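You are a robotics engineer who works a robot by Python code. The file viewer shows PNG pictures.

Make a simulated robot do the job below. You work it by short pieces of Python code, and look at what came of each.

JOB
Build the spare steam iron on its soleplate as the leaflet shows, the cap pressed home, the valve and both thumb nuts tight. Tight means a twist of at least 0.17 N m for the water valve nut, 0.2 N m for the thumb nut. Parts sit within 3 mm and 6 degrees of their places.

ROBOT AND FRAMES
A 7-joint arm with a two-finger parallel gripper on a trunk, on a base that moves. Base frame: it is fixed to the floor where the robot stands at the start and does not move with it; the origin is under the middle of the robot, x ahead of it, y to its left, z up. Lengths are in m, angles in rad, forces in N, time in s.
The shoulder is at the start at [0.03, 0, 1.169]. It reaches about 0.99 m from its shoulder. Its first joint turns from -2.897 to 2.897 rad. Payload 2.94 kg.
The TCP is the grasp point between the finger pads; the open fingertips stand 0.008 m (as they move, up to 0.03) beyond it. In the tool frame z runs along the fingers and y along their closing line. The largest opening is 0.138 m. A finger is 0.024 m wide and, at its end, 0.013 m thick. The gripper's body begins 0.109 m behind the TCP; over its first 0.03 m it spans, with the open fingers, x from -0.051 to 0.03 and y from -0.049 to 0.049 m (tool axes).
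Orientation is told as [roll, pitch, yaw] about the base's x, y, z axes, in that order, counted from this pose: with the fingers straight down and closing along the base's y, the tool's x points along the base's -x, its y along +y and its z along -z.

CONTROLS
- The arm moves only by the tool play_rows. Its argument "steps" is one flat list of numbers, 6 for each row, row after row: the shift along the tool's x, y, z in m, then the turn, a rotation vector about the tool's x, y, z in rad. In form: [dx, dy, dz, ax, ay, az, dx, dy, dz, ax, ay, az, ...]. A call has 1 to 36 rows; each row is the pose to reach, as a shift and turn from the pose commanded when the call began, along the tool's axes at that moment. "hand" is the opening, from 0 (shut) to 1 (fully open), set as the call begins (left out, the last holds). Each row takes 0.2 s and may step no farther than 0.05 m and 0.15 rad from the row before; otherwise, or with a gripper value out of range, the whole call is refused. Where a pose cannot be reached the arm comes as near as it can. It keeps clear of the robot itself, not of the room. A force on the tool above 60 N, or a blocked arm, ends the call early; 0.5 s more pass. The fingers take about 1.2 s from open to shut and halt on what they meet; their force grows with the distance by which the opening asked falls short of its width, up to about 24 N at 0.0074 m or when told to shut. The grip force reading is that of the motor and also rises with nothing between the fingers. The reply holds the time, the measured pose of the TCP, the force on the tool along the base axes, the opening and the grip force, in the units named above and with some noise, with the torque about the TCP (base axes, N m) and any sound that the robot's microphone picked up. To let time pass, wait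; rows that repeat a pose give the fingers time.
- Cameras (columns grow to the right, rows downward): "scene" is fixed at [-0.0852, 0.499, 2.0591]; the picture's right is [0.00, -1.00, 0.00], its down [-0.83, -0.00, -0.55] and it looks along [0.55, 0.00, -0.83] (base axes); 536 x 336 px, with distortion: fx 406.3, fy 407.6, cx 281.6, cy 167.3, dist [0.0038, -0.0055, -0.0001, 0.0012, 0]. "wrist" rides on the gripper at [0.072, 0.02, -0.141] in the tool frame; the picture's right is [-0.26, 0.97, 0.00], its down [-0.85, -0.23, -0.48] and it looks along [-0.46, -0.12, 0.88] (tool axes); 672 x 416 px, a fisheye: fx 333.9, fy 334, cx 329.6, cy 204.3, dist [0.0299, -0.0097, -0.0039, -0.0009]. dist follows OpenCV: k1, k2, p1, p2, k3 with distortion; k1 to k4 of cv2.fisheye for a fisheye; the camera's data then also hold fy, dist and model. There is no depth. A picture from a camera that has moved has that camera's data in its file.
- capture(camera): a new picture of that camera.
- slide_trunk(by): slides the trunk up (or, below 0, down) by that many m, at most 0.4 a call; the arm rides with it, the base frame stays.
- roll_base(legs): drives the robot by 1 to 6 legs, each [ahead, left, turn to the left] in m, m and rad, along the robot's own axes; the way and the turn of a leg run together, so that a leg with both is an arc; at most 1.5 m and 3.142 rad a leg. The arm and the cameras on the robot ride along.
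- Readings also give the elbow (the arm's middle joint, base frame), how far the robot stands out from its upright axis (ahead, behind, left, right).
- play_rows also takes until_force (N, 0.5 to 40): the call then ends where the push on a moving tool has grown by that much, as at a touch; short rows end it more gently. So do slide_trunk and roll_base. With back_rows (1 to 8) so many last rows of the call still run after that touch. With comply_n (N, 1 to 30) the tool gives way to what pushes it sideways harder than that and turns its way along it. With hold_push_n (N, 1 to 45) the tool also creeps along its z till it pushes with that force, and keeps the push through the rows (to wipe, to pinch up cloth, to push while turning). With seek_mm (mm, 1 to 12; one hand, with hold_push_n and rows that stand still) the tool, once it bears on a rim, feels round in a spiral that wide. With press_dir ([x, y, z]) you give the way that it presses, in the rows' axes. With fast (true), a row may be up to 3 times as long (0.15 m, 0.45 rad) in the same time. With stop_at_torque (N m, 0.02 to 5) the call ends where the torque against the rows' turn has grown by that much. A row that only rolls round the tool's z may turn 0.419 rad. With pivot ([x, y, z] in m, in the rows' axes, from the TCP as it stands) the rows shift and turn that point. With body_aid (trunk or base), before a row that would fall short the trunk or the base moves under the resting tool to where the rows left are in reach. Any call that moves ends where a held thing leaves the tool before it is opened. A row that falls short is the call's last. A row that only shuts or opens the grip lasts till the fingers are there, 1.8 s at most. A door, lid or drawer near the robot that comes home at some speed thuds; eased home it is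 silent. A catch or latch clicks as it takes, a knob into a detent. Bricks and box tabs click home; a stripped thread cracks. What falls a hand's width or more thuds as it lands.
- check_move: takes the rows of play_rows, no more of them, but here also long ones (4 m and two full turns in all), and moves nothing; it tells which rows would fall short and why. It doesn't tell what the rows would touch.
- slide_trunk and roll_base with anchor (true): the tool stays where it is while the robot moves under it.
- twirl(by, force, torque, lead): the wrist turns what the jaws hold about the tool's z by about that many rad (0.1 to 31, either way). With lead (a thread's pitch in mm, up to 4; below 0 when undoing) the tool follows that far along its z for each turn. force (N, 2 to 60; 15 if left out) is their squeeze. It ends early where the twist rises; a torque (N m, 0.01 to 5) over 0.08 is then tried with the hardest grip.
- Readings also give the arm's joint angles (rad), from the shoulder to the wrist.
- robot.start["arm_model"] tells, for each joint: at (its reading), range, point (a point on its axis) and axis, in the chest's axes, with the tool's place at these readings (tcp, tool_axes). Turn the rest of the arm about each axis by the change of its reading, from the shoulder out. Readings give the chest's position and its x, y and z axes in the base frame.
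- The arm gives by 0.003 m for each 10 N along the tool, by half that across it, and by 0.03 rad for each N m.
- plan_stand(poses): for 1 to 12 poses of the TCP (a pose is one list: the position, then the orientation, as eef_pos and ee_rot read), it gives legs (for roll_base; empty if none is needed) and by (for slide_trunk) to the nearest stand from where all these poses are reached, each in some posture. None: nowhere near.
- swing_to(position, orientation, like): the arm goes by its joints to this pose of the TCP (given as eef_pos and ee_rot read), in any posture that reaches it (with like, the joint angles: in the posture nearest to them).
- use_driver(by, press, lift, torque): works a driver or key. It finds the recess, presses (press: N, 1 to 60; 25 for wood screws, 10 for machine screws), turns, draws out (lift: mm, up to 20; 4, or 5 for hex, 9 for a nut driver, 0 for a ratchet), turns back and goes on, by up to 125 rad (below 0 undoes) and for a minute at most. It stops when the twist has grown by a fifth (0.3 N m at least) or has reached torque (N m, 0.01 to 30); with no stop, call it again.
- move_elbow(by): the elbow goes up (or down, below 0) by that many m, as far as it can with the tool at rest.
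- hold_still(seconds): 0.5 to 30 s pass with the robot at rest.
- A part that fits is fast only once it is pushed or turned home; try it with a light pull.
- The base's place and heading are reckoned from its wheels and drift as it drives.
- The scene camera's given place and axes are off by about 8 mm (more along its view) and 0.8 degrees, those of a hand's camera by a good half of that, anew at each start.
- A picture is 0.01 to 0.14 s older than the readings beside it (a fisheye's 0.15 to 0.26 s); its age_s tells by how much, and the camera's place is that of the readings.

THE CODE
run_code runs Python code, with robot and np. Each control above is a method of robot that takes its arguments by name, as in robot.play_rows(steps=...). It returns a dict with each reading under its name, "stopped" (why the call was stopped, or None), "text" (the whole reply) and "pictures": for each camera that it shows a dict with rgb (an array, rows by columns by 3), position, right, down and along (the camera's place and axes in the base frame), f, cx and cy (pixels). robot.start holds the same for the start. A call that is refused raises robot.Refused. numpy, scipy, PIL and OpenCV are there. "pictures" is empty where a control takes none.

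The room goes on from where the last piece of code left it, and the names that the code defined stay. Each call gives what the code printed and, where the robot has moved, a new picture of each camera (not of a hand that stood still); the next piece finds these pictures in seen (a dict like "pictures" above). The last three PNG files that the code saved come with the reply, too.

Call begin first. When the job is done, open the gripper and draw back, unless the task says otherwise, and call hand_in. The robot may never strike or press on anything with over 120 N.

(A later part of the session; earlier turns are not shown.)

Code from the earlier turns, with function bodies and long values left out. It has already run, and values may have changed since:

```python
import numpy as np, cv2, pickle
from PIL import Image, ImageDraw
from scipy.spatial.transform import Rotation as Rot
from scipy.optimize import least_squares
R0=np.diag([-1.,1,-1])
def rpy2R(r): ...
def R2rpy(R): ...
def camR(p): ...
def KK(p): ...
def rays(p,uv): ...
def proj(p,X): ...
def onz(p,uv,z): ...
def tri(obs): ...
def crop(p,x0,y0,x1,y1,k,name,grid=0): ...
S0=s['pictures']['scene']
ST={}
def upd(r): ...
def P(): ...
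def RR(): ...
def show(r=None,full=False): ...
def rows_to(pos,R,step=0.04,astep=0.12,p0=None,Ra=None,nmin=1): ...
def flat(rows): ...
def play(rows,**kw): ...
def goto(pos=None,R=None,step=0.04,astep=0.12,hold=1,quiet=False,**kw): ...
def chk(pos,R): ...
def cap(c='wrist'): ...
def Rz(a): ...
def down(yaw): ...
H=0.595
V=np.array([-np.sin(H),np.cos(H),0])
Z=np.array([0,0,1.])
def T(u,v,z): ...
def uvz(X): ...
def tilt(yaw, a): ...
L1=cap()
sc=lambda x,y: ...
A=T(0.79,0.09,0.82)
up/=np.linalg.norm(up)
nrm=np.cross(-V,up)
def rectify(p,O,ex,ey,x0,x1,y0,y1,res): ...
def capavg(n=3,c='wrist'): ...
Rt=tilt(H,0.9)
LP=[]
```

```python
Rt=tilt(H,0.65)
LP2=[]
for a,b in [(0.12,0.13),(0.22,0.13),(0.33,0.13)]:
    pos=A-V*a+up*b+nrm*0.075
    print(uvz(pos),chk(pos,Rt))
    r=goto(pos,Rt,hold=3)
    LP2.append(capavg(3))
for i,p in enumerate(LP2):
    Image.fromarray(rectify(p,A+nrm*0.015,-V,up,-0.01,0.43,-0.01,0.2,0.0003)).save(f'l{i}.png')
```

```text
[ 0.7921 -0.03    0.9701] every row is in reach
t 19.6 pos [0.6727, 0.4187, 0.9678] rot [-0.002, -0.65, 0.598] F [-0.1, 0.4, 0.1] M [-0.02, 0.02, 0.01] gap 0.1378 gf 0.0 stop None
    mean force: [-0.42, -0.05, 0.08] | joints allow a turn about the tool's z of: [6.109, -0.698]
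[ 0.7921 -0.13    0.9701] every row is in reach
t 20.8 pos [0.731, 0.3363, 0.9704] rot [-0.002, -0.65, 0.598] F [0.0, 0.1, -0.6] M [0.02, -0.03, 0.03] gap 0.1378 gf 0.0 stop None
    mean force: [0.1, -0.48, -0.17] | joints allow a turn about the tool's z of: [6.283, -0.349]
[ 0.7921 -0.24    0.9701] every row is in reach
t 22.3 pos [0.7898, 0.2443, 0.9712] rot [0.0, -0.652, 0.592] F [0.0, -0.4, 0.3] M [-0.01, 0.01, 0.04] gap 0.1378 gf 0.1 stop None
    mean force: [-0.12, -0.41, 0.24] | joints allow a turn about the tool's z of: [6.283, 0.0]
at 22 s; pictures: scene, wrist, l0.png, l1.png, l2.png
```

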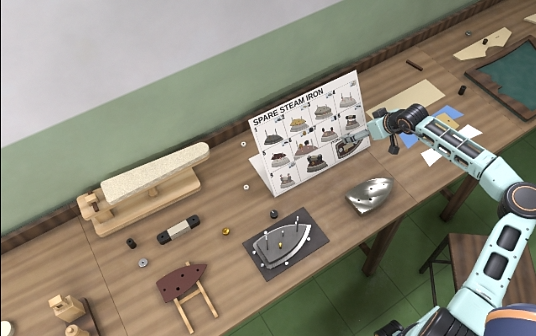

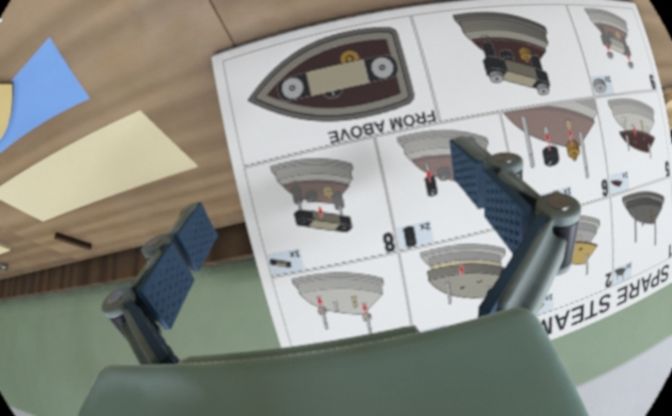

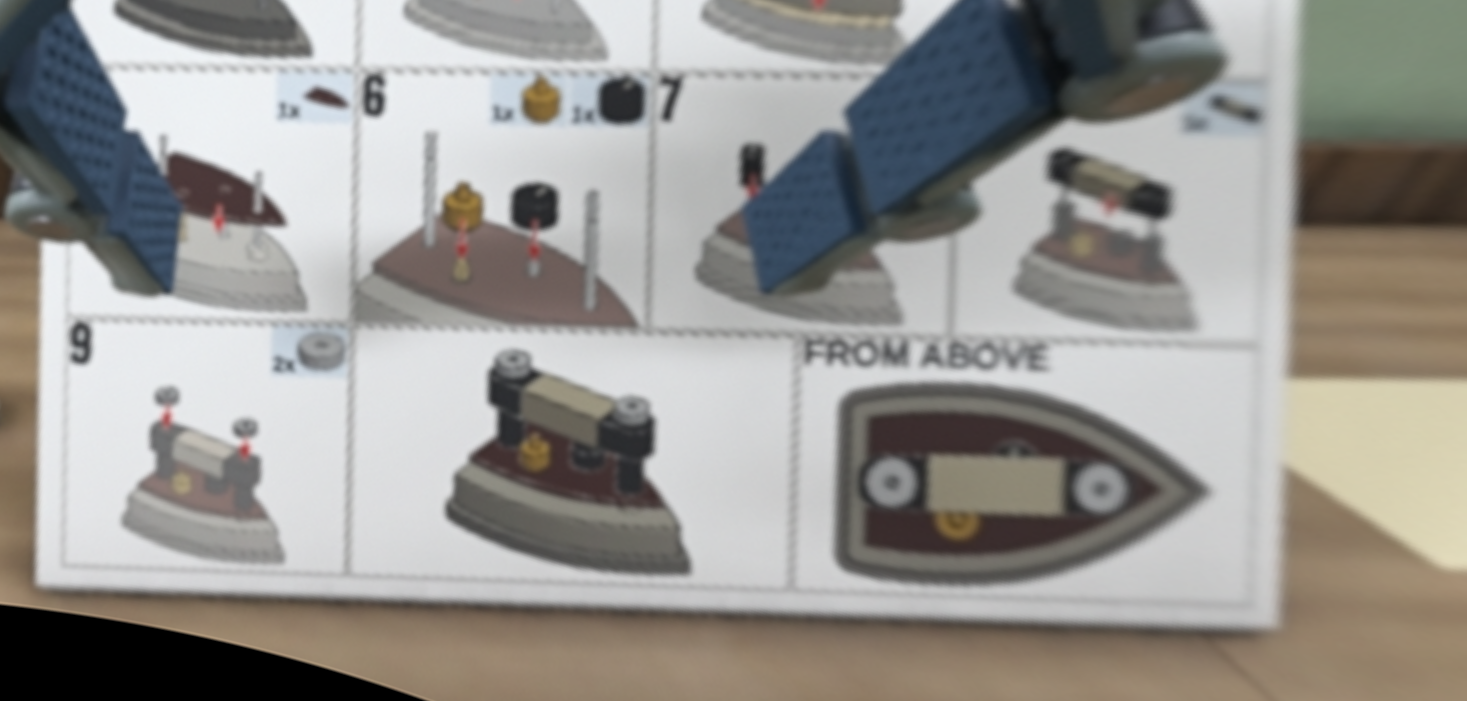

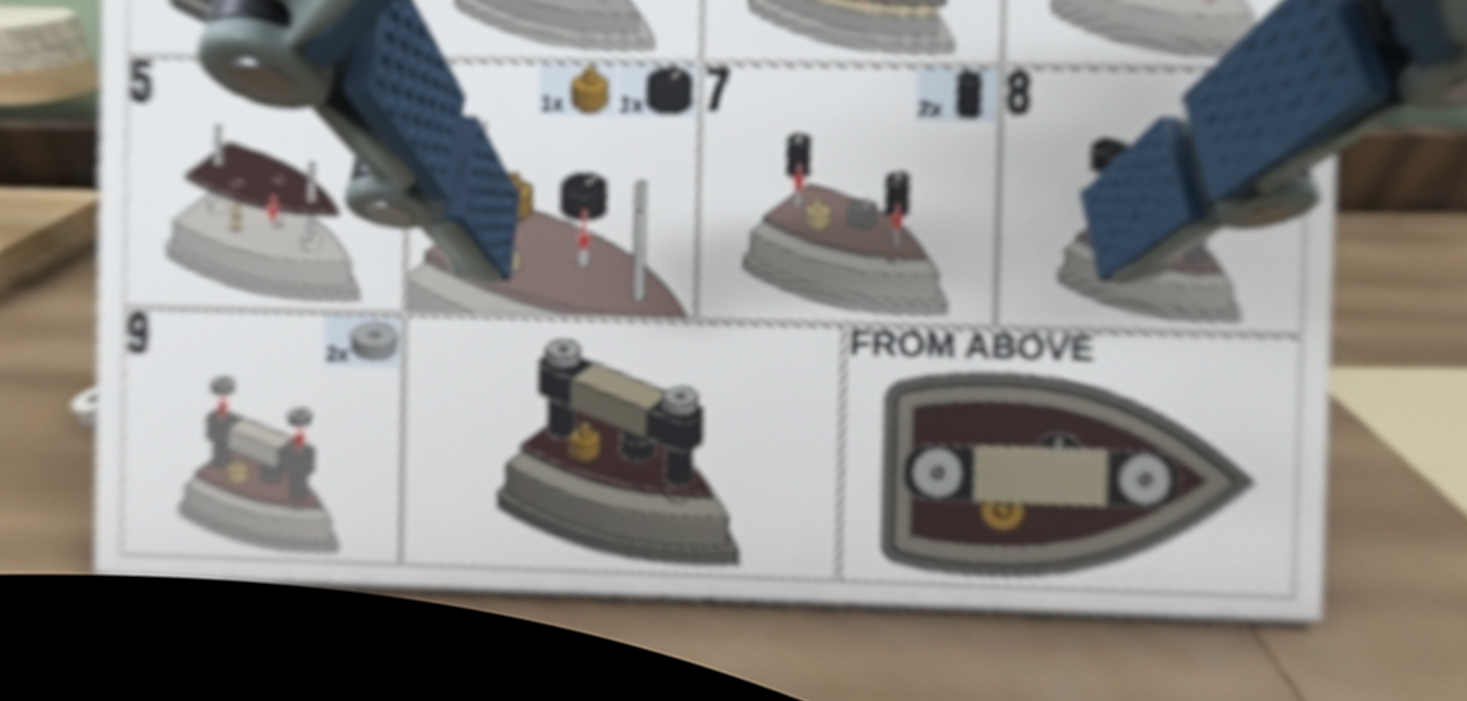

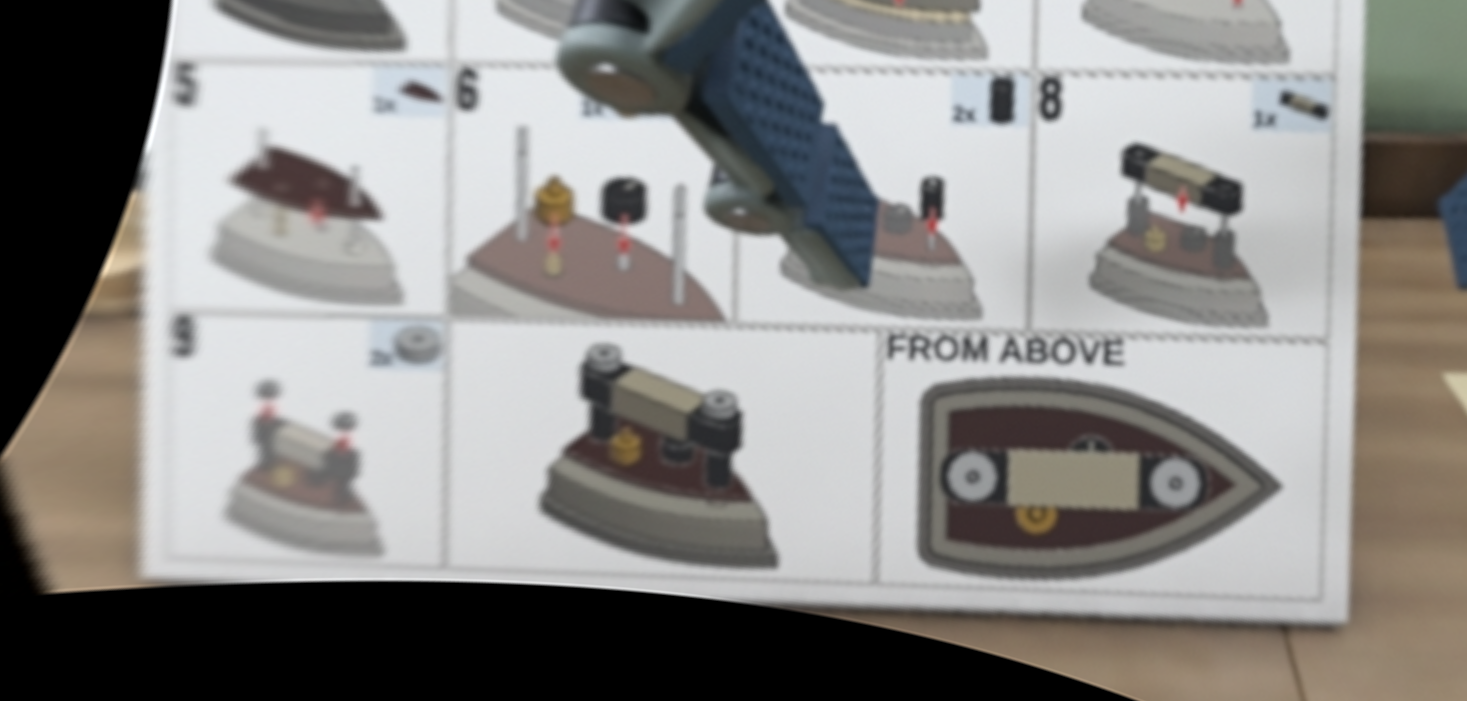

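```python
r=goto(T(0.68,-0.2,1.08),tilt(H,0.3))
r=goto(T(0.64,0.16,1.06),down(H),hold=3)
print(r['text'])
for i in range(6):
    q=robot.capture(camera='wrist'); p=q['pictures']['wrist']
    print(q.get('time'),q.get('eef_pos'),q.get('ee_rot'),p['position'],p['along'],p['age_s'])
print(q.keys())
p=capavg(3); crop(p,0,0,672,416,2,'a.png')
```

```text
t 23.9 pos [0.6758, 0.2156, 1.0789] rot [-0.002, -0.302, 0.596] F [0.6, -0.4, 0.4] M [0.02, -0.02, 0.05] gap 0.1378 gf 0.2 stop None
    joints allow a turn about the tool's z of: [6.283, 0.0]
t 26.5 pos [0.4381, 0.4917, 1.0625] rot [0.001, 0.005, 0.594] F [0.1, -0.4, 0.3] M [-0.04, 0.01, 0.0] gap 0.1378 gf 0.0 stop None
    mean force: [-0.34, 0.45, 0.16] | joints allow a turn about the tool's z of: [5.76, -0.873]
time: 26.5
eef_pos: [0.4381, 0.4917, 1.0625]
ee_rot: [0.001, 0.005, 0.594]
wrist_force: [0.1, -0.4, 0.3]
mean force: [-0.34, 0.45, 0.16]
moment: [-0.04, 0.01, 0.0]
finger_gap: 0.1378
grip_force: 0.0
joint angles: [0.801, 0.97, 1.494, 1.733, 2.161, -1.417, -2.269]
elbow: [0.3747, 0.1471, 1.3703]
joints allow a turn about the tool's z of: [5.76, -0.873]
trunk travel left (down, up): [-0.389, 0.065]
robot x, y, heading: [0.0535, 0.1537, 0.601]
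stands out: [0.562, 0.283, 0.288, 0.283]
chest position: [0.0506, 0.1556, 1.1673]
chest axes: [[0.822, 0.5695, -0.0001], [-0.5695, 0.822, -0.0002], [-0.0001, 0.0002, 1.0]]
None None None [0.3681 0.4682 1.2042] [ 0.4475  0.1517 -0.8814] 0.254
None None None [0.3681 0.4682 1.2042] [ 0.4475  0.1517 -0.8814] 0.254
None None None [0.3681 0.4682 1.2042] [ 0.4475  0.1517 -0.8814] 0.254
None None None [0.3681 0.4682 1.2042] [ 0.4475  0.1517 -0.8814] 0.254
None None None [0.3681 0.4682 1.2042] [ 0.4475  0.1517 -0.8814] 0.254
None None None [0.3681 0.4682 1.2042] [ 0.4475  0.1517 -0.8814] 0.254
dict_keys(['stopped', 'text', 'taken', 'pictures'])
at 27 s; pictures: scene, wrist, a.png
```

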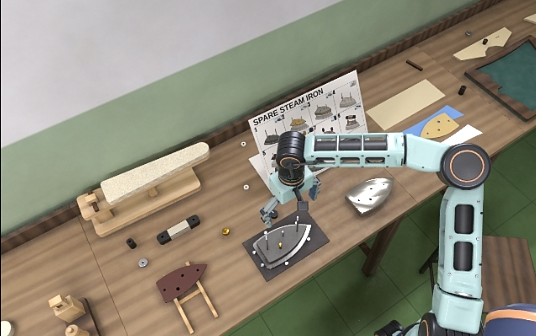

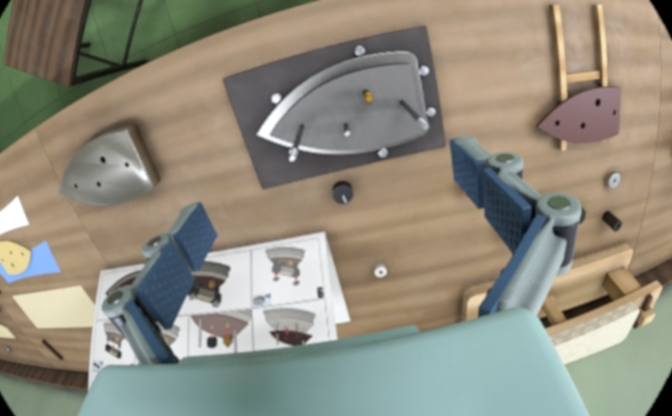

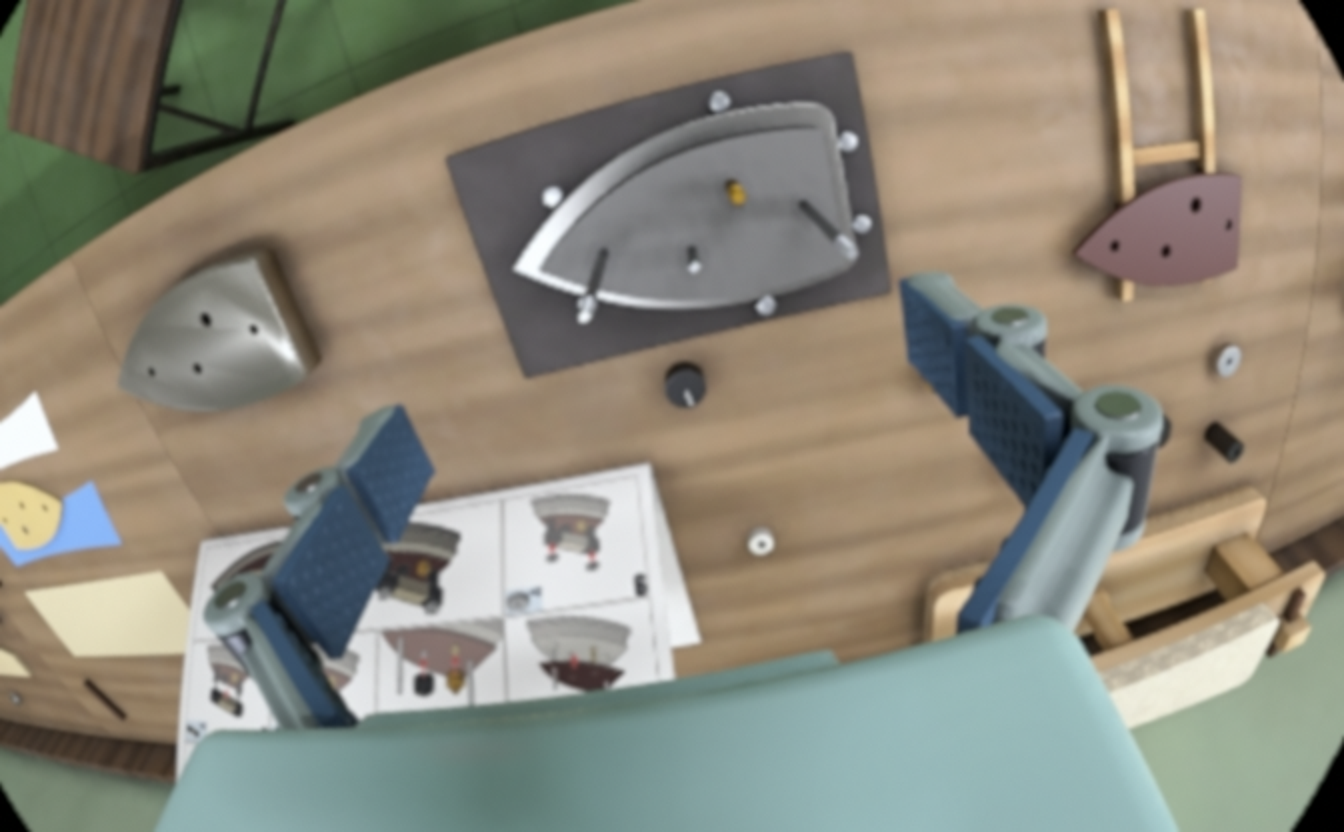

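```python
import datetime; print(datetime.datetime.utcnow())
r=goto(T(0.58,0.12,1.22),down(H))
r=upd(robot.swing_to(position=list(map(float,T(0.58,0.12,1.22))),orientation=[0,0,H],like=[0,0.2,0,1.8,0,1.1,0])); print(r['text'])
a=[]
for i in range(8):
    r=upd(robot.hold_still(seconds=0.5)); p=cap()
    a.append(np.r_[r['eef_pos'],r['ee_rot'],p['position'],p['along'],r['chest position']])
a=np.array(a); print(a); print(a.std(0)*1000)
p1=cap();p2=cap(); print(np.abs(p1['rgb'].astype(int)-p2['rgb']).mean())
```

```text
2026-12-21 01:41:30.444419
t 28.1 pos [0.4142, 0.4238, 1.2192] rot [0.006, -0.005, 0.595] F [0.1, 0.2, -0.6] M [-0.01, 0.01, -0.02] gap 0.1378 gf 0.1 stop None
    joints allow a turn about the tool's z of: [5.76, -0.873]
Traceback (most recent call last):
  File "code11", line 4, in <module>
    r=upd(robot.swing_to(position=list(map(float,T(0.58,0.12,1.22))),orientation=[0,0,H],like=[0,0.2,0,1.8,0,1.1,0])); print(r['text'])
          ~~~~~~~~~~~~~~^^^^^^^^^^^^^^^^^^^^^^^^^^^^^^^^^^^^^^^^^^^^^^^^^^^^^^^^^^^^^^^^^^^^^^^^^^^^^^^^^^^^^^^^^^^^
Refused: it found no way there; nothing moved
at 28 s; pictures: scene, wrist
```

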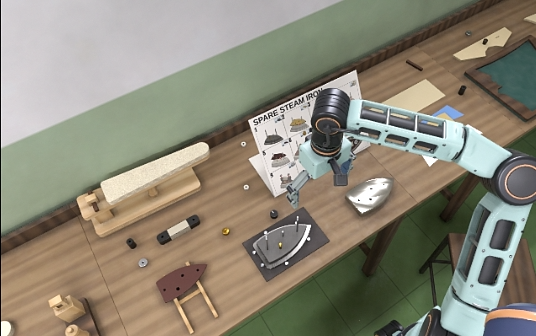

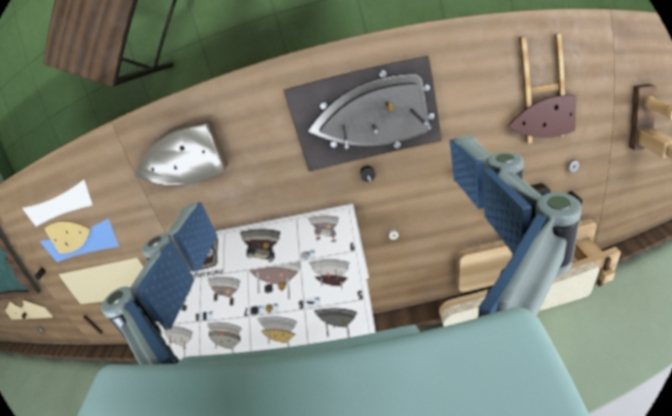

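```python
AM=robot.start['arm_model']
def fk(q,chest=None,axes=None,all=False):
    chest=np.array(ST['chest position'] if chest is None else chest); Ac=np.array(ST['chest axes'] if axes is None else axes).T
    Rm=np.eye(3); t=np.zeros(3); pts=[]
    for i in range(7):
        ax=np.array(AM['axis'][i]); ax/=np.linalg.norm(ax); pt=np.array(AM['point'][i])
        pts.append(chest+Ac@(Rm@pt+t))
        Ri=Rot.from_rotvec(ax*(q[i]-AM['at'][i])).as_matrix()
        t=Rm@(pt-Ri@pt)+t; Rm=Rm@Ri
    pos=chest+Ac@(Rm@np.array(AM['tcp'])+t); Rt_=Ac@Rm@np.array(AM['tool_axes']).T
    u_,_,vt=np.linalg.svd(Rt_); Rt_=u_@vt
    return (pos,Rt_,np.array(pts)) if all else (pos,Rt_)
def ik(pos,R,q0,w=0.002):
    lo,hi=np.array(AM['range']).T
    def f(q):
        p_,R_=fk(q); return np.r_[p_-pos,0.3*Rot.from_matrix(R_@R.T).as_rotvec(),w*(q-q0)]
    s_=least_squares(f,np.clip(q0,lo+.01,hi-.01),bounds=(lo,hi)); return s_.x,np.linalg.norm(s_.fun[:6])
q0=np.array(ST['joint angles']); print(q0,fk(q0)[0],P())
q1,e=ik(T(0.58,0.12,1.2),down(H),np.array([0,0.2,0,1.8,0,1.1,0.])); print(q1,e)
for t in np.linspace(0,1,11):
    p_,R_=fk(q0+(q1-q0)*t); print(round(t,1),uvz(p_),uvz(R_[:,2]))
```

```text
[ 1.065  0.794  1.82   1.66   2.372 -1.677 -2.386] [0.4137 0.4246 1.2175] [0.4142 0.4238 1.2192]
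[-0.0215  0.1083  0.0146  1.7007 -0.0017  1.3323  0.0475] 5.547635859128834e-06
0.0 [0.5806 0.1198 1.2175] [ 0.0048  0.0044 -1.    ]
0.1 [0.6846 0.1239 1.1978] [ 0.3104 -0.088  -0.9465]
0.2 [0.775  0.1329 1.2097] [ 0.5916 -0.1332 -0.7952]
0.3 [0.8404 0.1614 1.2419] [ 0.8001 -0.0779 -0.5948]
0.4 [0.8726 0.2108 1.2743] [ 0.9018  0.0802 -0.4247]
0.5 [0.8703 0.2676 1.2882] [ 0.8887  0.2889 -0.356 ]
0.6 [0.8388 0.3103 1.2756] [ 0.7807  0.465  -0.4175]
0.7 [0.7877 0.319  1.243 ] [ 0.6134  0.5331 -0.5827]
0.8 [0.7256 0.2848 1.2077] [ 0.4198  0.4583 -0.7834]
0.9 [0.6566 0.2128 1.1891] [ 0.2159  0.2594 -0.9413]
1.0 [0.58 0.12 1.2 ] [ 0.  0. -1.]
at 28 s; pictures: none, as the robot has not moved
```

```python
def swing(pos,R,like):
    return upd(robot.swing_to(position=[float(x) for x in pos],orientation=[float(x) for x in R2rpy(R)],like=[float(x) for x in like]))
for t in (0.25,0.5,0.75,1.0):
    q=q0+(q1-q0)*t; p_,R_=fk(q); r=swing(p_,R_,q); show(r); print(r['joint angles'])
a=[]
for i in range(8):
    r=upd(robot.hold_still(seconds=0.5)); p=cap()
    a.append(np.r_[r['eef_pos'],r['ee_rot'],p['position'],p['along'],r['chest position']])
a=np.array(a); print(a); print(a.std(0)*1000)
p1=cap();p2=cap(); print(np.abs(p1['rgb'].astype(int)-p2['rgb']).mean())
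```

```text
t 29.7 pos [0.5902, 0.5745, 1.2255] rot [0.189, -0.782, 0.157] F [0.0, 0.1, 0.4] M [0.0, 0.0, 0.03] gap 0.1378 gf 0.1 stop None
[0.785, 0.614, 1.354, 1.669, 1.787, -0.92, -1.78]
t 31.3 pos [0.57, 0.7102, 1.2896] rot [0.71, -1.085, 0.138] F [-0.1, -0.2, 0.7] M [0.0, 0.01, -0.03] gap 0.1378 gf 0.1 stop None
[0.476, 0.431, 0.852, 1.682, 1.101, -0.148, -1.058]
t 32.9 pos [0.4547, 0.6795, 1.2249] rot [0.438, -0.722, 0.754] F [0.9, 0.5, -0.4] M [-0.01, 0.0, 0.0] gap 0.1378 gf 0.0 stop None
[0.251, 0.279, 0.469, 1.7, 0.602, 0.567, -0.571]
t 34.5 pos [0.4122, 0.4256, 1.2018] rot [0.001, -0.002, 0.595] F [-0.7, -0.5, -0.1] M [-0.01, 0.02, -0.01] gap 0.1378 gf 0.1 stop None
[0.086, 0.108, 0.134, 1.702, -0.014, 1.332, 0.061]
[[ 0.4121  0.4259  1.2016 -0.002   0.002   0.597   0.3429  0.4025  1.343   0.451   0.1531 -0.8793  0.0506  0.1564  1.1686]
 [ 0.4122  0.4259  1.2016 -0.002   0.002   0.597   0.343   0.4024  1.343   0.451   0.1532 -0.8793  0.0506  0.1564  1.1686]
 [ 0.4121  0.4259  1.2016 -0.002   0.002   0.597   0.343   0.4024  1.343   0.451   0.1533 -0.8793  0.0506  0.1564  1.1686]
 [ 0.4121  0.4259  1.2016 -0.002   0.002   0.597   0.343   0.4024  1.343   0.451   0.1533 -0.8792  0.0506  0.1564  1.1686]
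 [ 0.4121  0.4259  1.2016 -0.002   0.002   0.597   0.343   0.4024  1.343   0.451   0.1533 -0.8792  0.0506  0.1564  1.1686]
 [ 0.4121  0.4259  1.2016 -0.002   0.002   0.597   0.343   0.4024  1.343   0.451   0.1533 -0.8793  0.0506  0.1564  1.1686]
 [ 0.4122  0.4259  1.2016 -0.002   0.002   0.597   0.343   0.4024  1.343   0.451   0.1533 -0.8792  0.0506  0.1564  1.1686]
 [ 0.4121  0.4259  1.2016 -0.002   0.002   0.597   0.343   0.4024  1.343   0.451   0.1533 -0.8792  0.0506  0.1564  1.1686]]
[0.0433 0.     0.     0.     0.     0.     0.0331 0.0331 0.     0.     0.0696 0.05   0.     0.     0.    ]
11.313710269764957
at 39 s; pictures: scene, wrist
```

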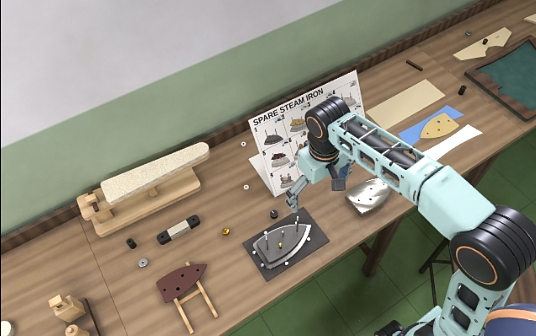

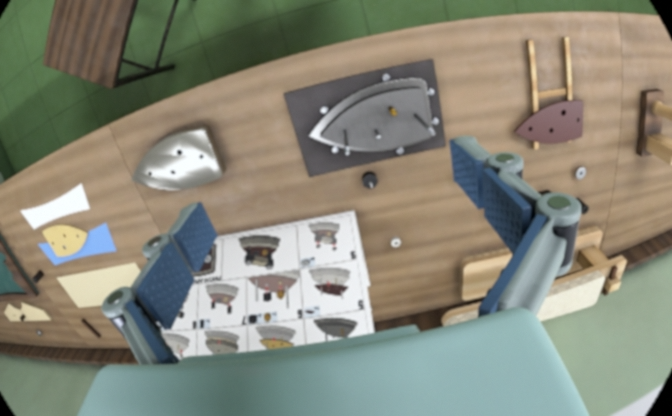

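```python
def snap(n=4,settle=0.5):
    r=upd(robot.hold_still(seconds=settle)) if settle else None
    p=capavg(n); p['tp']=P(); p['tR']=RR(); p['base']=list(ST['robot x, y, heading']); p['q']=list(ST['joint angles']); p['gap']=ST['finger_gap']
    return p
def Rtl(yaw,a=0,b=0): # lean a toward yaw heading, b toward its left
    return Rz(yaw)@Rot.from_rotvec([b,-a,0]).as_matrix()@R0
CAL=[]
poses=[(0.66,0.16,1.10,0,0,0),(0.70,0.16,1.01,0,0,0),(0.64,0.28,1.02,0,-0.2,-0.3),(0.62,0.05,1.02,0,-0.1,0.3),
(0.66,0.20,1.02,0.8,-0.1,0),(0.66,0.22,1.02,1.57,-0.1,0),(0.62,0.2,1.04,2.3,-0.1,0),(0.60,0.18,1.04,2.8,-0.1,0),(0.66,0.22,1.12,1.57,-0.25,0),
(0.68,0.16,1.03,0,-0.35,0),(0.66,0.14,1.02,-0.8,-0.1,0),(0.66,0.12,1.02,-1.57,-0.1,0),(0.62,0.14,1.04,-2.3,-0.1,0),(0.60,0.16,1.04,-2.8,-0.1,0),(0.64,0.1,1.12,-1.57,-0.25,0),(0.60,0.16,1.02,0,0.2,0)]
for u,v,z,y,a_,b_ in poses:
    r=goto(T(u,v,z),Rtl(H+y,a_,b_),astep=0.14,quiet=True)
    CAL.append(snap()); print(uvz(P()),ST['joint angles'])
def sheet(ims,nc,name,k=1):
    ims=[i['rgb'] if isinstance(i,dict) else i for i in ims]
    h,w=ims[0].shape[:2]; nr=(len(ims)+nc-1)//nc
    S=np.zeros((nr*h,nc*w,3),np.uint8)
    for i,m in enumerate(ims): S[i//nc*h:(i//nc+1)*h,i%nc*w:(i%nc+1)*w]=m
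    I=Image.fromarray(S)
    if k!=1: I=I.resize((int(I.width*k),int(I.height*k)),Image.BICUBIC)
    I.save(name)
sheet(CAL[:8],3,'a.png'); sheet(CAL[8:],3,'b.png')
```

```text
[0.6609 0.1587 1.099 ] [0.01, 0.408, 0.152, 1.597, -0.066, 1.143, 0.166]
[0.6996 0.1603 1.0122] [0.0, 0.602, 0.134, 1.552, -0.084, 0.99, 0.175]
[0.6386 0.2804 1.0196] [-0.394, 0.747, 0.082, 1.319, -0.237, 1.401, 0.552]
[0.6224 0.0502 1.018 ] [0.398, 0.527, 0.168, 1.707, 0.206, 1.091, -0.351]
[0.6594 0.2005 1.0202] [-0.024, 0.579, 0.262, 1.583, -0.216, 1.094, -0.429]
[0.6605 0.2193 1.0214] [0.03, 0.571, 0.412, 1.632, -0.36, 1.042, -1.037]
[0.6207 0.1979 1.039 ] [0.222, 0.417, 0.588, 1.859, -0.41, 0.934, -1.723]
[0.5986 0.1811 1.0403] [0.442, 0.36, 0.759, 1.981, -0.407, 0.852, -2.248]
[0.6598 0.2202 1.1195] [-0.023, 0.508, 0.466, 1.459, -0.452, 1.358, -0.99]
[0.6797 0.1604 1.029 ] [-0.002, 0.81, 0.154, 1.178, -0.066, 1.51, 0.157]
[0.661  0.1391 1.0212] [-0.024, 0.536, -0.003, 1.637, 0.096, 1.037, 0.78]
[0.6598 0.12   1.0214] [-0.101, 0.494, -0.166, 1.717, 0.222, 0.955, 1.401]
[0.619  0.1408 1.0385] [-0.318, 0.339, -0.333, 1.918, 0.239, 0.845, 2.162]
[0.6015 0.1608 1.04  ] [-0.494, 0.291, -0.44, 1.995, 0.204, 0.791, 2.751]
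[0.6383 0.099  1.1191] [-0.047, 0.351, -0.255, 1.658, 0.358, 1.216, 1.258]
[0.6008 0.1597 1.02  ] [-0.155, 0.244, -0.01, 2.112, -0.059, 0.585, 0.201]
at 75 s; pictures: scene, wrist
```

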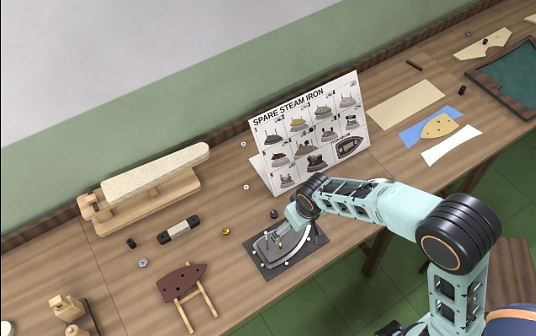

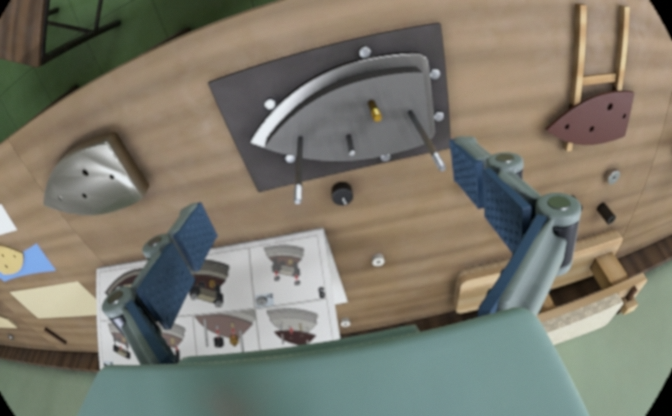

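View /workdir/runs/start0/a.png

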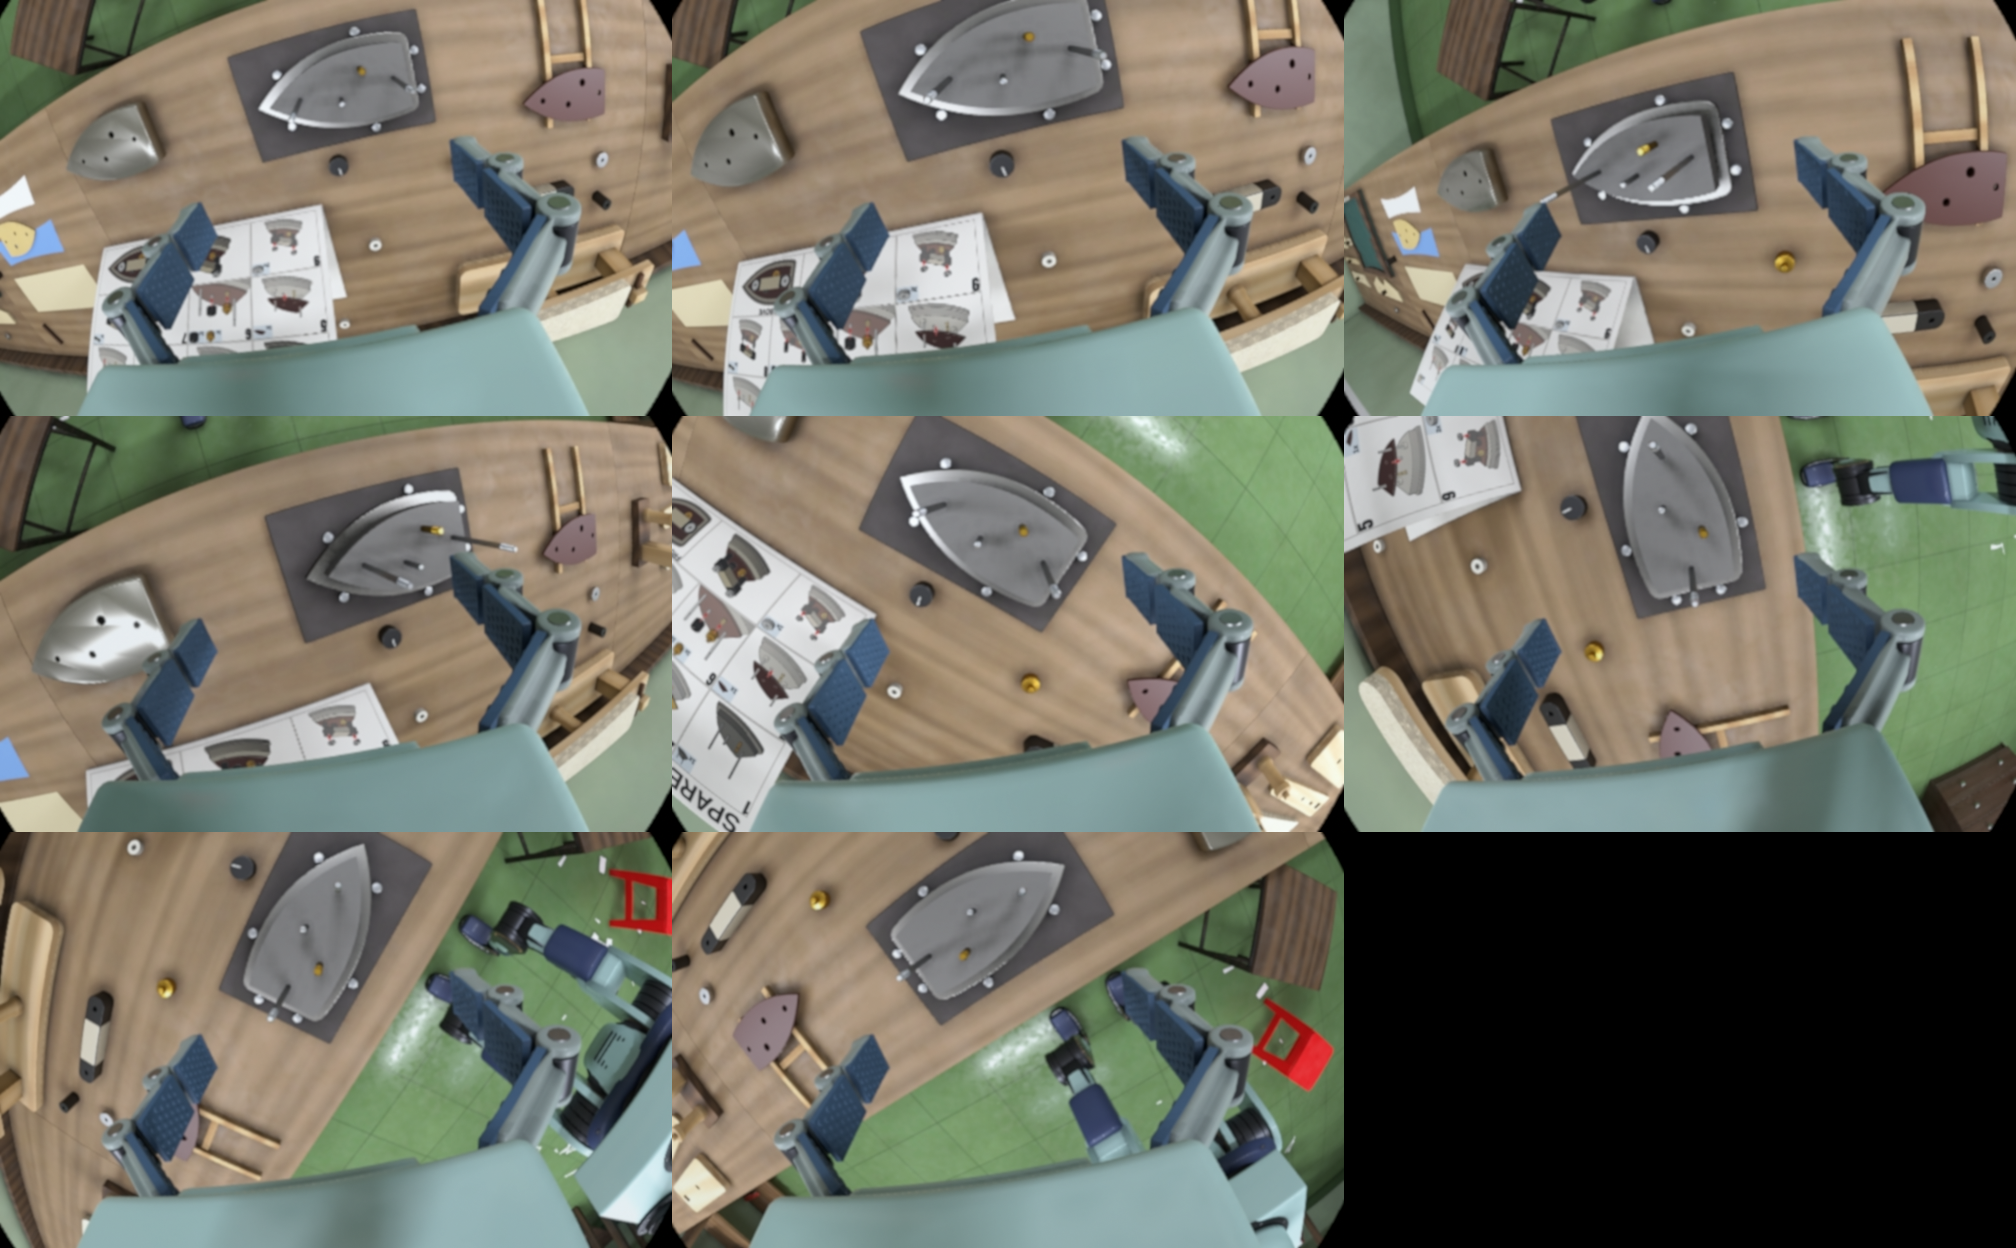

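View /workdir/runs/start0/b.png

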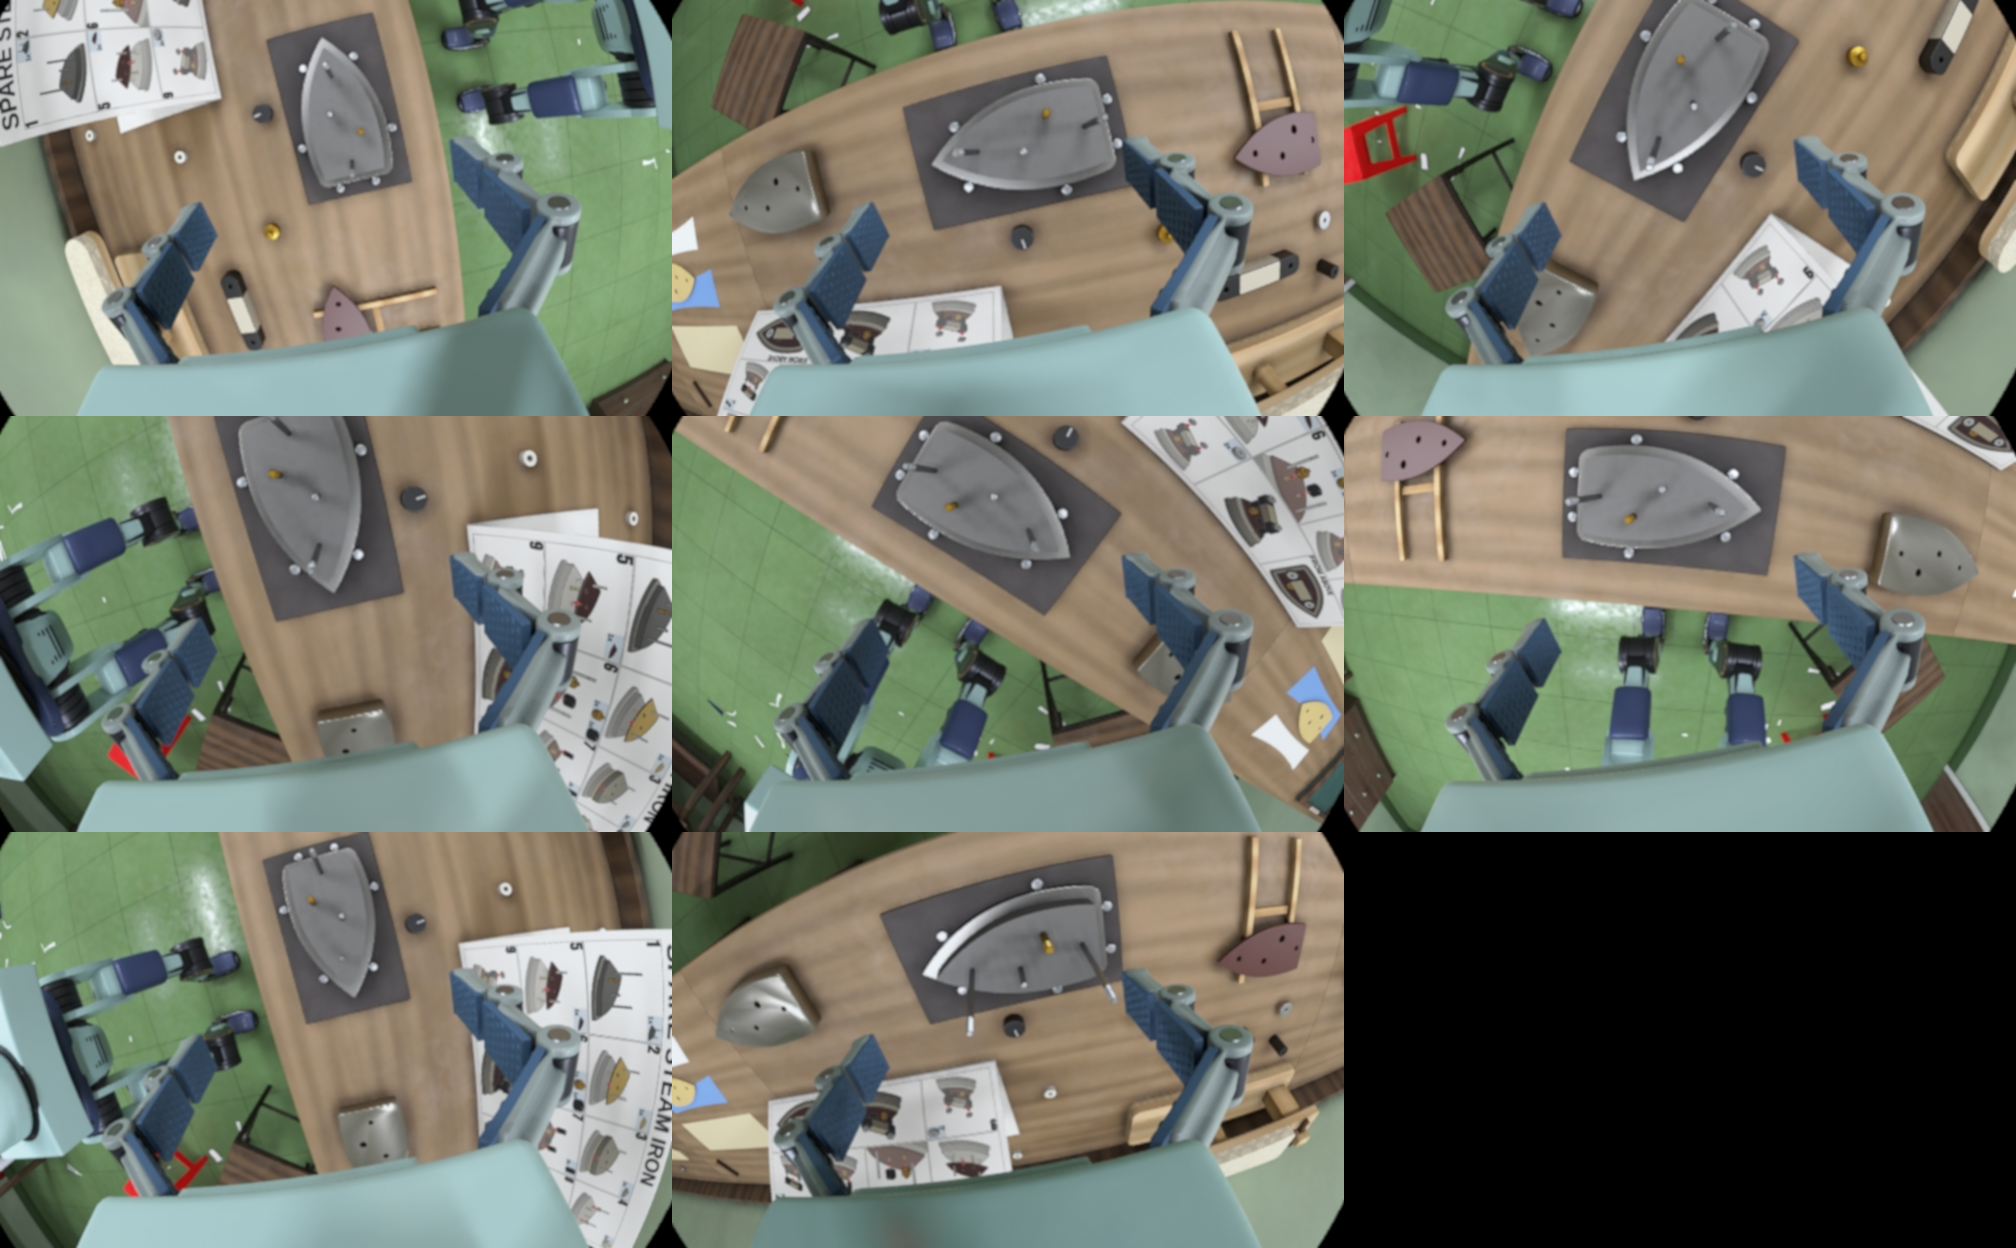

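```python
raw={0:dict(A=(229,56),B=(416,10),C=(435,122),D=(263,161),w=(376,245)),
1:dict(A=(861,32),C=(1123,106),D=(908,160),w=(1049,260)),
2:dict(A=(1552,120),B=(1734,72),C=(1757,209),D=(1582,224),w=(1688,330)),
3:dict(A=(265,516),B=(458,468),D=(305,642),w=(422,716)),
4:dict(B=(1116,524),C=(1042,631),D=(860,528),w=(894,691)),
5:dict(B=(1764,588),C=(1638,617),w=(1478,566)),
6:dict(A=(431,862),B=(330,1043),C=(219,989),w=(134,847)),
7:dict(A=(1113,912),B=(942,1024),C=(866,927)),
8:dict(A=(373,13),B=(411,181),C=(309,204),D=(267,40),w=(180,157)),
9:dict(A=(904,107),B=(1106,56),D=(933,228)),
10:dict(A=(1570,160),C=(1798,41),D=(1686,221)),
11:dict(A=(276,620),D=(402,592),w=(529,458)),
12:dict(A=(1045,614),B=(873,506),D=(1120,513)),
13:dict(A=(1767,575),B=(1563,556),C=(1567,428),D=(1785,446)),
14:dict(A=(306,1022),B=(263,860),D=(409,998),w=(505,889)),
15:dict(A=(881,913),B=(1112,855),D=(931,1023),w=(1050,1092))}
OBS=[(i,k,np.array([v[0]%672,v[1]%416],float)) for i in raw for k,v in raw[i].items()]
# nominal mount
Mn=Rot.from_matrix([p['tR'].T@camR(p) for p in CAL]).mean().as_matrix()
tn=np.mean([p['tR'].T@(p['position']-p['tp']) for p in CAL],0); print(Mn,tn,np.std([p['tR'].T@(p['position']-p['tp']) for p in CAL],0))
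def corr(p,c):
    q=dict(p); Rc=camR(p); Rt_=Rc@Mn.T
    q['position']=p['position']+Rt_@c[:3]
    R2=Rc@Rot.from_rotvec(c[3:6]).as_matrix()
    q['right'],q['down'],q['along']=R2.T
    if len(c)>6:
        q['f']=p['f']*(1+c[6]); q['fy']=p['fy']*(1+c[6]); q['cx']=p['cx']+c[7]; q['cy']=p['cy']+c[8]
    return q
names=['A','B','C','D','w']
X0=np.array([tri([(CAL[i],uv) for i,k,uv in OBS if k==n])[0] for n in names])
def f(x):
    c=x[:6]; X=x[6:].reshape(-1,3); cs=[corr(p,c) for p in CAL]
    return np.concatenate([proj(cs[i],X[names.index(k)])[0]-uv for i,k,uv in OBS])
x0=np.r_[np.zeros(6),X0.ravel()]; print(np.std(f(x0)))
so=least_squares(f,x0,x_scale=0.001); print(np.std(so.fun),so.x[:6]); XM=so.x[6:].reshape(-1,3); print(uvz(XM))
for i in range(16): print(i,np.round(so.fun.reshape(-1,2)[[j for j,o in enumerate(OBS) if o[0]==i]].ravel(),1))
CC=so.x[:6]
```

```text
[[-0.2618 -0.8488 -0.4593]
 [ 0.9651 -0.2303 -0.1246]
 [ 0.     -0.476   0.8795]] [ 0.0725  0.0197 -0.1413] [0.0007 0.001  0.0008]
1.3631359359725845
0.7934364206712572 [ 0.0014  0.0034 -0.0134 -0.0022 -0.0003  0.0002]
[[0.5733 0.0497 0.8211]
 [0.5764 0.2939 0.8224]
 [0.7266 0.2918 0.8245]
 [0.7241 0.0483 0.8224]
 [0.9007 0.1723 0.8275]]
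0 [-1.4  1.  -1.8 -1.3 -0.2 -1.8  0.  -0.2 -0.5 -0.9]
1 [ 0.  -0.5 -0.4  0.9 -0.4  0.4 -0.2  0.6]
2 [-0.2 -1.5 -1.1 -0.6 -0.3 -0.4 -0.3 -0.9  0.7 -0.1]
3 [ 0.2 -0.2 -0.8  0.   1.  -0.3 -0.1 -0.4]
4 [ 0.6  1.5 -0.4  1.5  0.3 -0.1 -0.   0.2]
5 [ 0.3 -0.5 -0.   0.4 -0.3 -0.7]
6 [ 1.6  1.9  1.  -0.2  1.8  0.6  1.6  0.3]
7 [ 0.2  1.4 -1.6 -0.4  0.  -1.6]
8 [-1.  -0.1  0.3  0.4  0.2  0.4 -0.3 -0.1 -0.2 -0.1]
9 [0.  0.8 0.2 0.4 1.6 1.1]
10 [ 0.5  0.5  0.1 -0.4 -2.7 -0.2]
11 [ 0.7 -0.1  0.9 -0.3  0.3 -0.4]
12 [-0.7 -0.5 -0.8 -1.1  0.3 -0.1]
13 [-0.7 -1.5 -0.2 -0.7 -0.2 -0.3 -0.1 -0.1]
14 [ 0.8  1.3  0.  -0.   0.6  0.8  0.5 -0.2]
15 [ 0.2  0.7 -0.3  0.1  0.  -0.1  0.9  1.2]
at 75 s; pictures: none, as the robot has not moved
```

```python
for p in CAL:
    print(np.round(1000*(p['tR'].T@(p['position']-p['tp'])-tn),2),np.round(1000*Rot.from_matrix(Mn.T@p['tR'].T@camR(p)).as_rotvec(),1), np.round(1000*((camR(p)@Mn.T).T@(p['position']-p['tp'])-tn),2))
```

```text
[-0.75  0.7  -1.97] [-1.6  0.4  1.8] [-0.98  0.7  -2.09]
[-0.38  0.03  0.31] [ 0.3  0.3 -1.1] [-0.35  0.08  0.34]
[-1.94  0.6  -0.67] [ 0.6  0.5 -0.7] [-1.87  0.7  -0.63]
[-0.34  0.22 -1.27] [ 2.6 -0.6 -0.2] [ 0.04  0.22 -1.07]
[-0.34 -1.09  0.09] [ 1.7 -1.8  0. ] [-0.04 -1.31  0.22]
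[ 0.8  -0.86  0.86] [-2.9  0.4 -2.1] [ 0.39 -0.91  0.64]
[ 0.65 -2.27  0.03] [-1.3 -2.6 -0.6] [ 0.58 -2.71 -0.06]
[ 0.71 -1.02  0.09] [ 0.5  0.5 -1.2] [ 0.76 -0.93  0.13]
[-0.04 -1.24  0.32] [-1.1  1.6  0.3] [-0.25 -1.03  0.24]
[ 0.28  0.21 -0.9 ] [-0.1  1.2  0.6] [ 0.21  0.38 -0.91]
[0.14 0.93 0.42] [ 0.6  0.  -0.4] [0.21 0.96 0.47]
[0.12 0.22 1.39] [ 0.9  0.4 -0.3] [0.22 0.3  1.45]
[1.23 0.88 0.5 ] [-0.7  1.7  0.2] [1.06 1.11 0.45]
[0.25 1.19 0.62] [-0.6 -2.8  1.8] [0.28 0.73 0.57]
[0.25 1.11 0.11] [0.4 1.4 0.4] [0.24 1.34 0.15]
[-0.62  0.38  0.06] [ 0.8 -0.3  1.4] [-0.5   0.36  0.12]
at 75 s; pictures: none, as the robot has not moved
```

```python
from scipy.ndimage import map_coordinates, gaussian_filter, gaussian_filter1d
def fromtool(p):
    q=dict(p); q['position']=p['tp']+p['tR']@tn; q['right'],q['down'],q['along']=(p['tR']@Mn).T; return q
def edgepts(p,Xs,Ns,chan,rng=3.5,sign=None,minmag=0):
    # Xs 3D pts on edge, Ns 3D outward normals ; returns subpixel uv & magnitude
    uv=proj(p,Xs); n=proj(p,Xs+Ns*0.001)-uv; n/=np.linalg.norm(n,axis=1)[:,None]
    ts=np.arange(-rng-3,rng+3.01,0.25); out=[]
    for a,b in zip(uv,n):
        pts=a+ts[:,None]*b
        if pts.min()<1 or pts[:,0].max()>chan.shape[1]-2 or pts[:,1].max()>chan.shape[0]-2: out.append((np.nan,np.nan,0,0,0)); continue
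        v=map_coordinates(chan,[pts[:,1],pts[:,0]],order=3,prefilter=False)
        g=gaussian_filter1d(v,2,order=1)*4
        g=np.abs(g) if sign is None else g*sign
        m=np.abs(ts)<=rng; i=np.argmax(np.where(m,g,-1e9))
        d=0.5*(g[i-1]-g[i+1])/(g[i-1]-2*g[i]+g[i+1]+1e-12); d=np.clip(d,-1,1)
        t=ts[i]+d*0.25; out.append((*(a+t*b),g[i] if abs(ts[i])<rng else 0,v[0],v[-1]))
    return np.array(out)
EO=[]
for i,p0 in enumerate(CAL):
    p=corr(p0,CC); im=p['rgb'].astype(float); ch=im[...,0]
    for e in range(4):
        a,b=XM[e],XM[(e+1)%4]; d=(b-a)/np.linalg.norm(b-a); n=np.cross(Z,d)
        if n@(a-XM[:4].mean(0))<0: n=-n
        s_=np.linspace(0.04,0.96,30); Xs=a+s_[:,None]*(b-a)
        E=edgepts(p,Xs,np.tile(n,(30,1)),ch,sign=1)
        uin=proj(p,Xs-n*0.005); uo=proj(p,Xs+n*0.005)
        for j in range(30):
            if not E[j,2]>6: continue
            try: ci=im[int(uin[j,1]),int(uin[j,0])]; co=im[int(uo[j,1]),int(uo[j,0])]
            except: continue
            if ci[0]<110 and abs(ci[0]-ci[2])<14 and co[0]-co[2]>25: EO.append((i,e,E[j,0],E[j,1]))
EO=np.array(EO); print(len(EO))
def fit(cams,nc=6,free=None):
    def f(x):
        c=x[:nc]; L=x[nc:nc+8].reshape(4,2); zt,th=x[nc+8:nc+10]; res=[]
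        for i,p0 in enumerate(cams):
            p=corr(p0,c); m=EO[:,0]==i; e=EO[m,1].astype(int); d=rays(p,EO[m,2:4]); o=p['position']
            n=np.c_[np.cos(L[e,0]),np.sin(L[e,0])]; outside=(n@o[:2]-L[e,1])>0
            z=np.where(outside,zt-th,zt); t=(z-o[2])/d[:,2]; X=o+d*t[:,None]
            res.append((np.sum(X[:,:2]*n,1)-L[e,1])*1000*0.33/t)
        return np.concatenate(res)
    L0=[]
    for e in range(4):
        a,b=XM[e],XM[(e+1)%4]; n=np.cross(Z,b-a); n/=np.linalg.norm(n)
        if n@(a-XM[:4].mean(0))<0: n=-n
        L0+= [np.arctan2(n[1],n[0]),n@a]
    x0=np.r_[CC,np.zeros(nc-6),L0,0.822,0.002]
    so=least_squares(f,x0,x_scale=0.001,loss='soft_l1',f_scale=0.5)
    print('rms',np.std(so.fun),'c',so.x[:nc],'z',so.x[-2:],'L',so.x[nc:nc+8]); return so
so1=fit(CAL); so2=fit([fromtool(p) for p in CAL]); so3=fit(CAL,9); so4=fit([fromtool(p) for p in CAL],9)
```

```text
1644
rms 0.49948037010884505 c [ 0.0021  0.005  -0.0138 -0.0041 -0.0015 -0.003 ] z [0.8239 0.0051] L [-2.5544 -0.5722  2.1589  0.2986  0.5863  0.7252 -0.9832 -0.0525]
rms 0.36441232042316996 c [ 0.0058  0.0025 -0.0114 -0.0116  0.0087 -0.0083] z [0.8236 0.0048] L [-2.5459 -0.5729  2.1682  0.2917  0.5943  0.7254 -0.9744 -0.0471]
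rms 0.4922550791794697 c [ 0.0019  0.0053 -0.0146 -0.0146  0.0166 -0.001   0.0006  6.4091  3.7844] z [0.8239 0.0053] L [-2.5539 -0.5722  2.1591  0.2985  0.5864  0.7253 -0.9835 -0.0527]
rms 0.3601156415257408 c [ 0.0053  0.0023 -0.009  -0.0045  0.0039 -0.0089 -0.0058 -1.6941 -3.0201] z [0.8238 0.0047] L [-2.546  -0.5729  2.1679  0.292   0.5944  0.7254 -0.9743 -0.047 ]
at 75 s; pictures: none, as the robot has not moved
```

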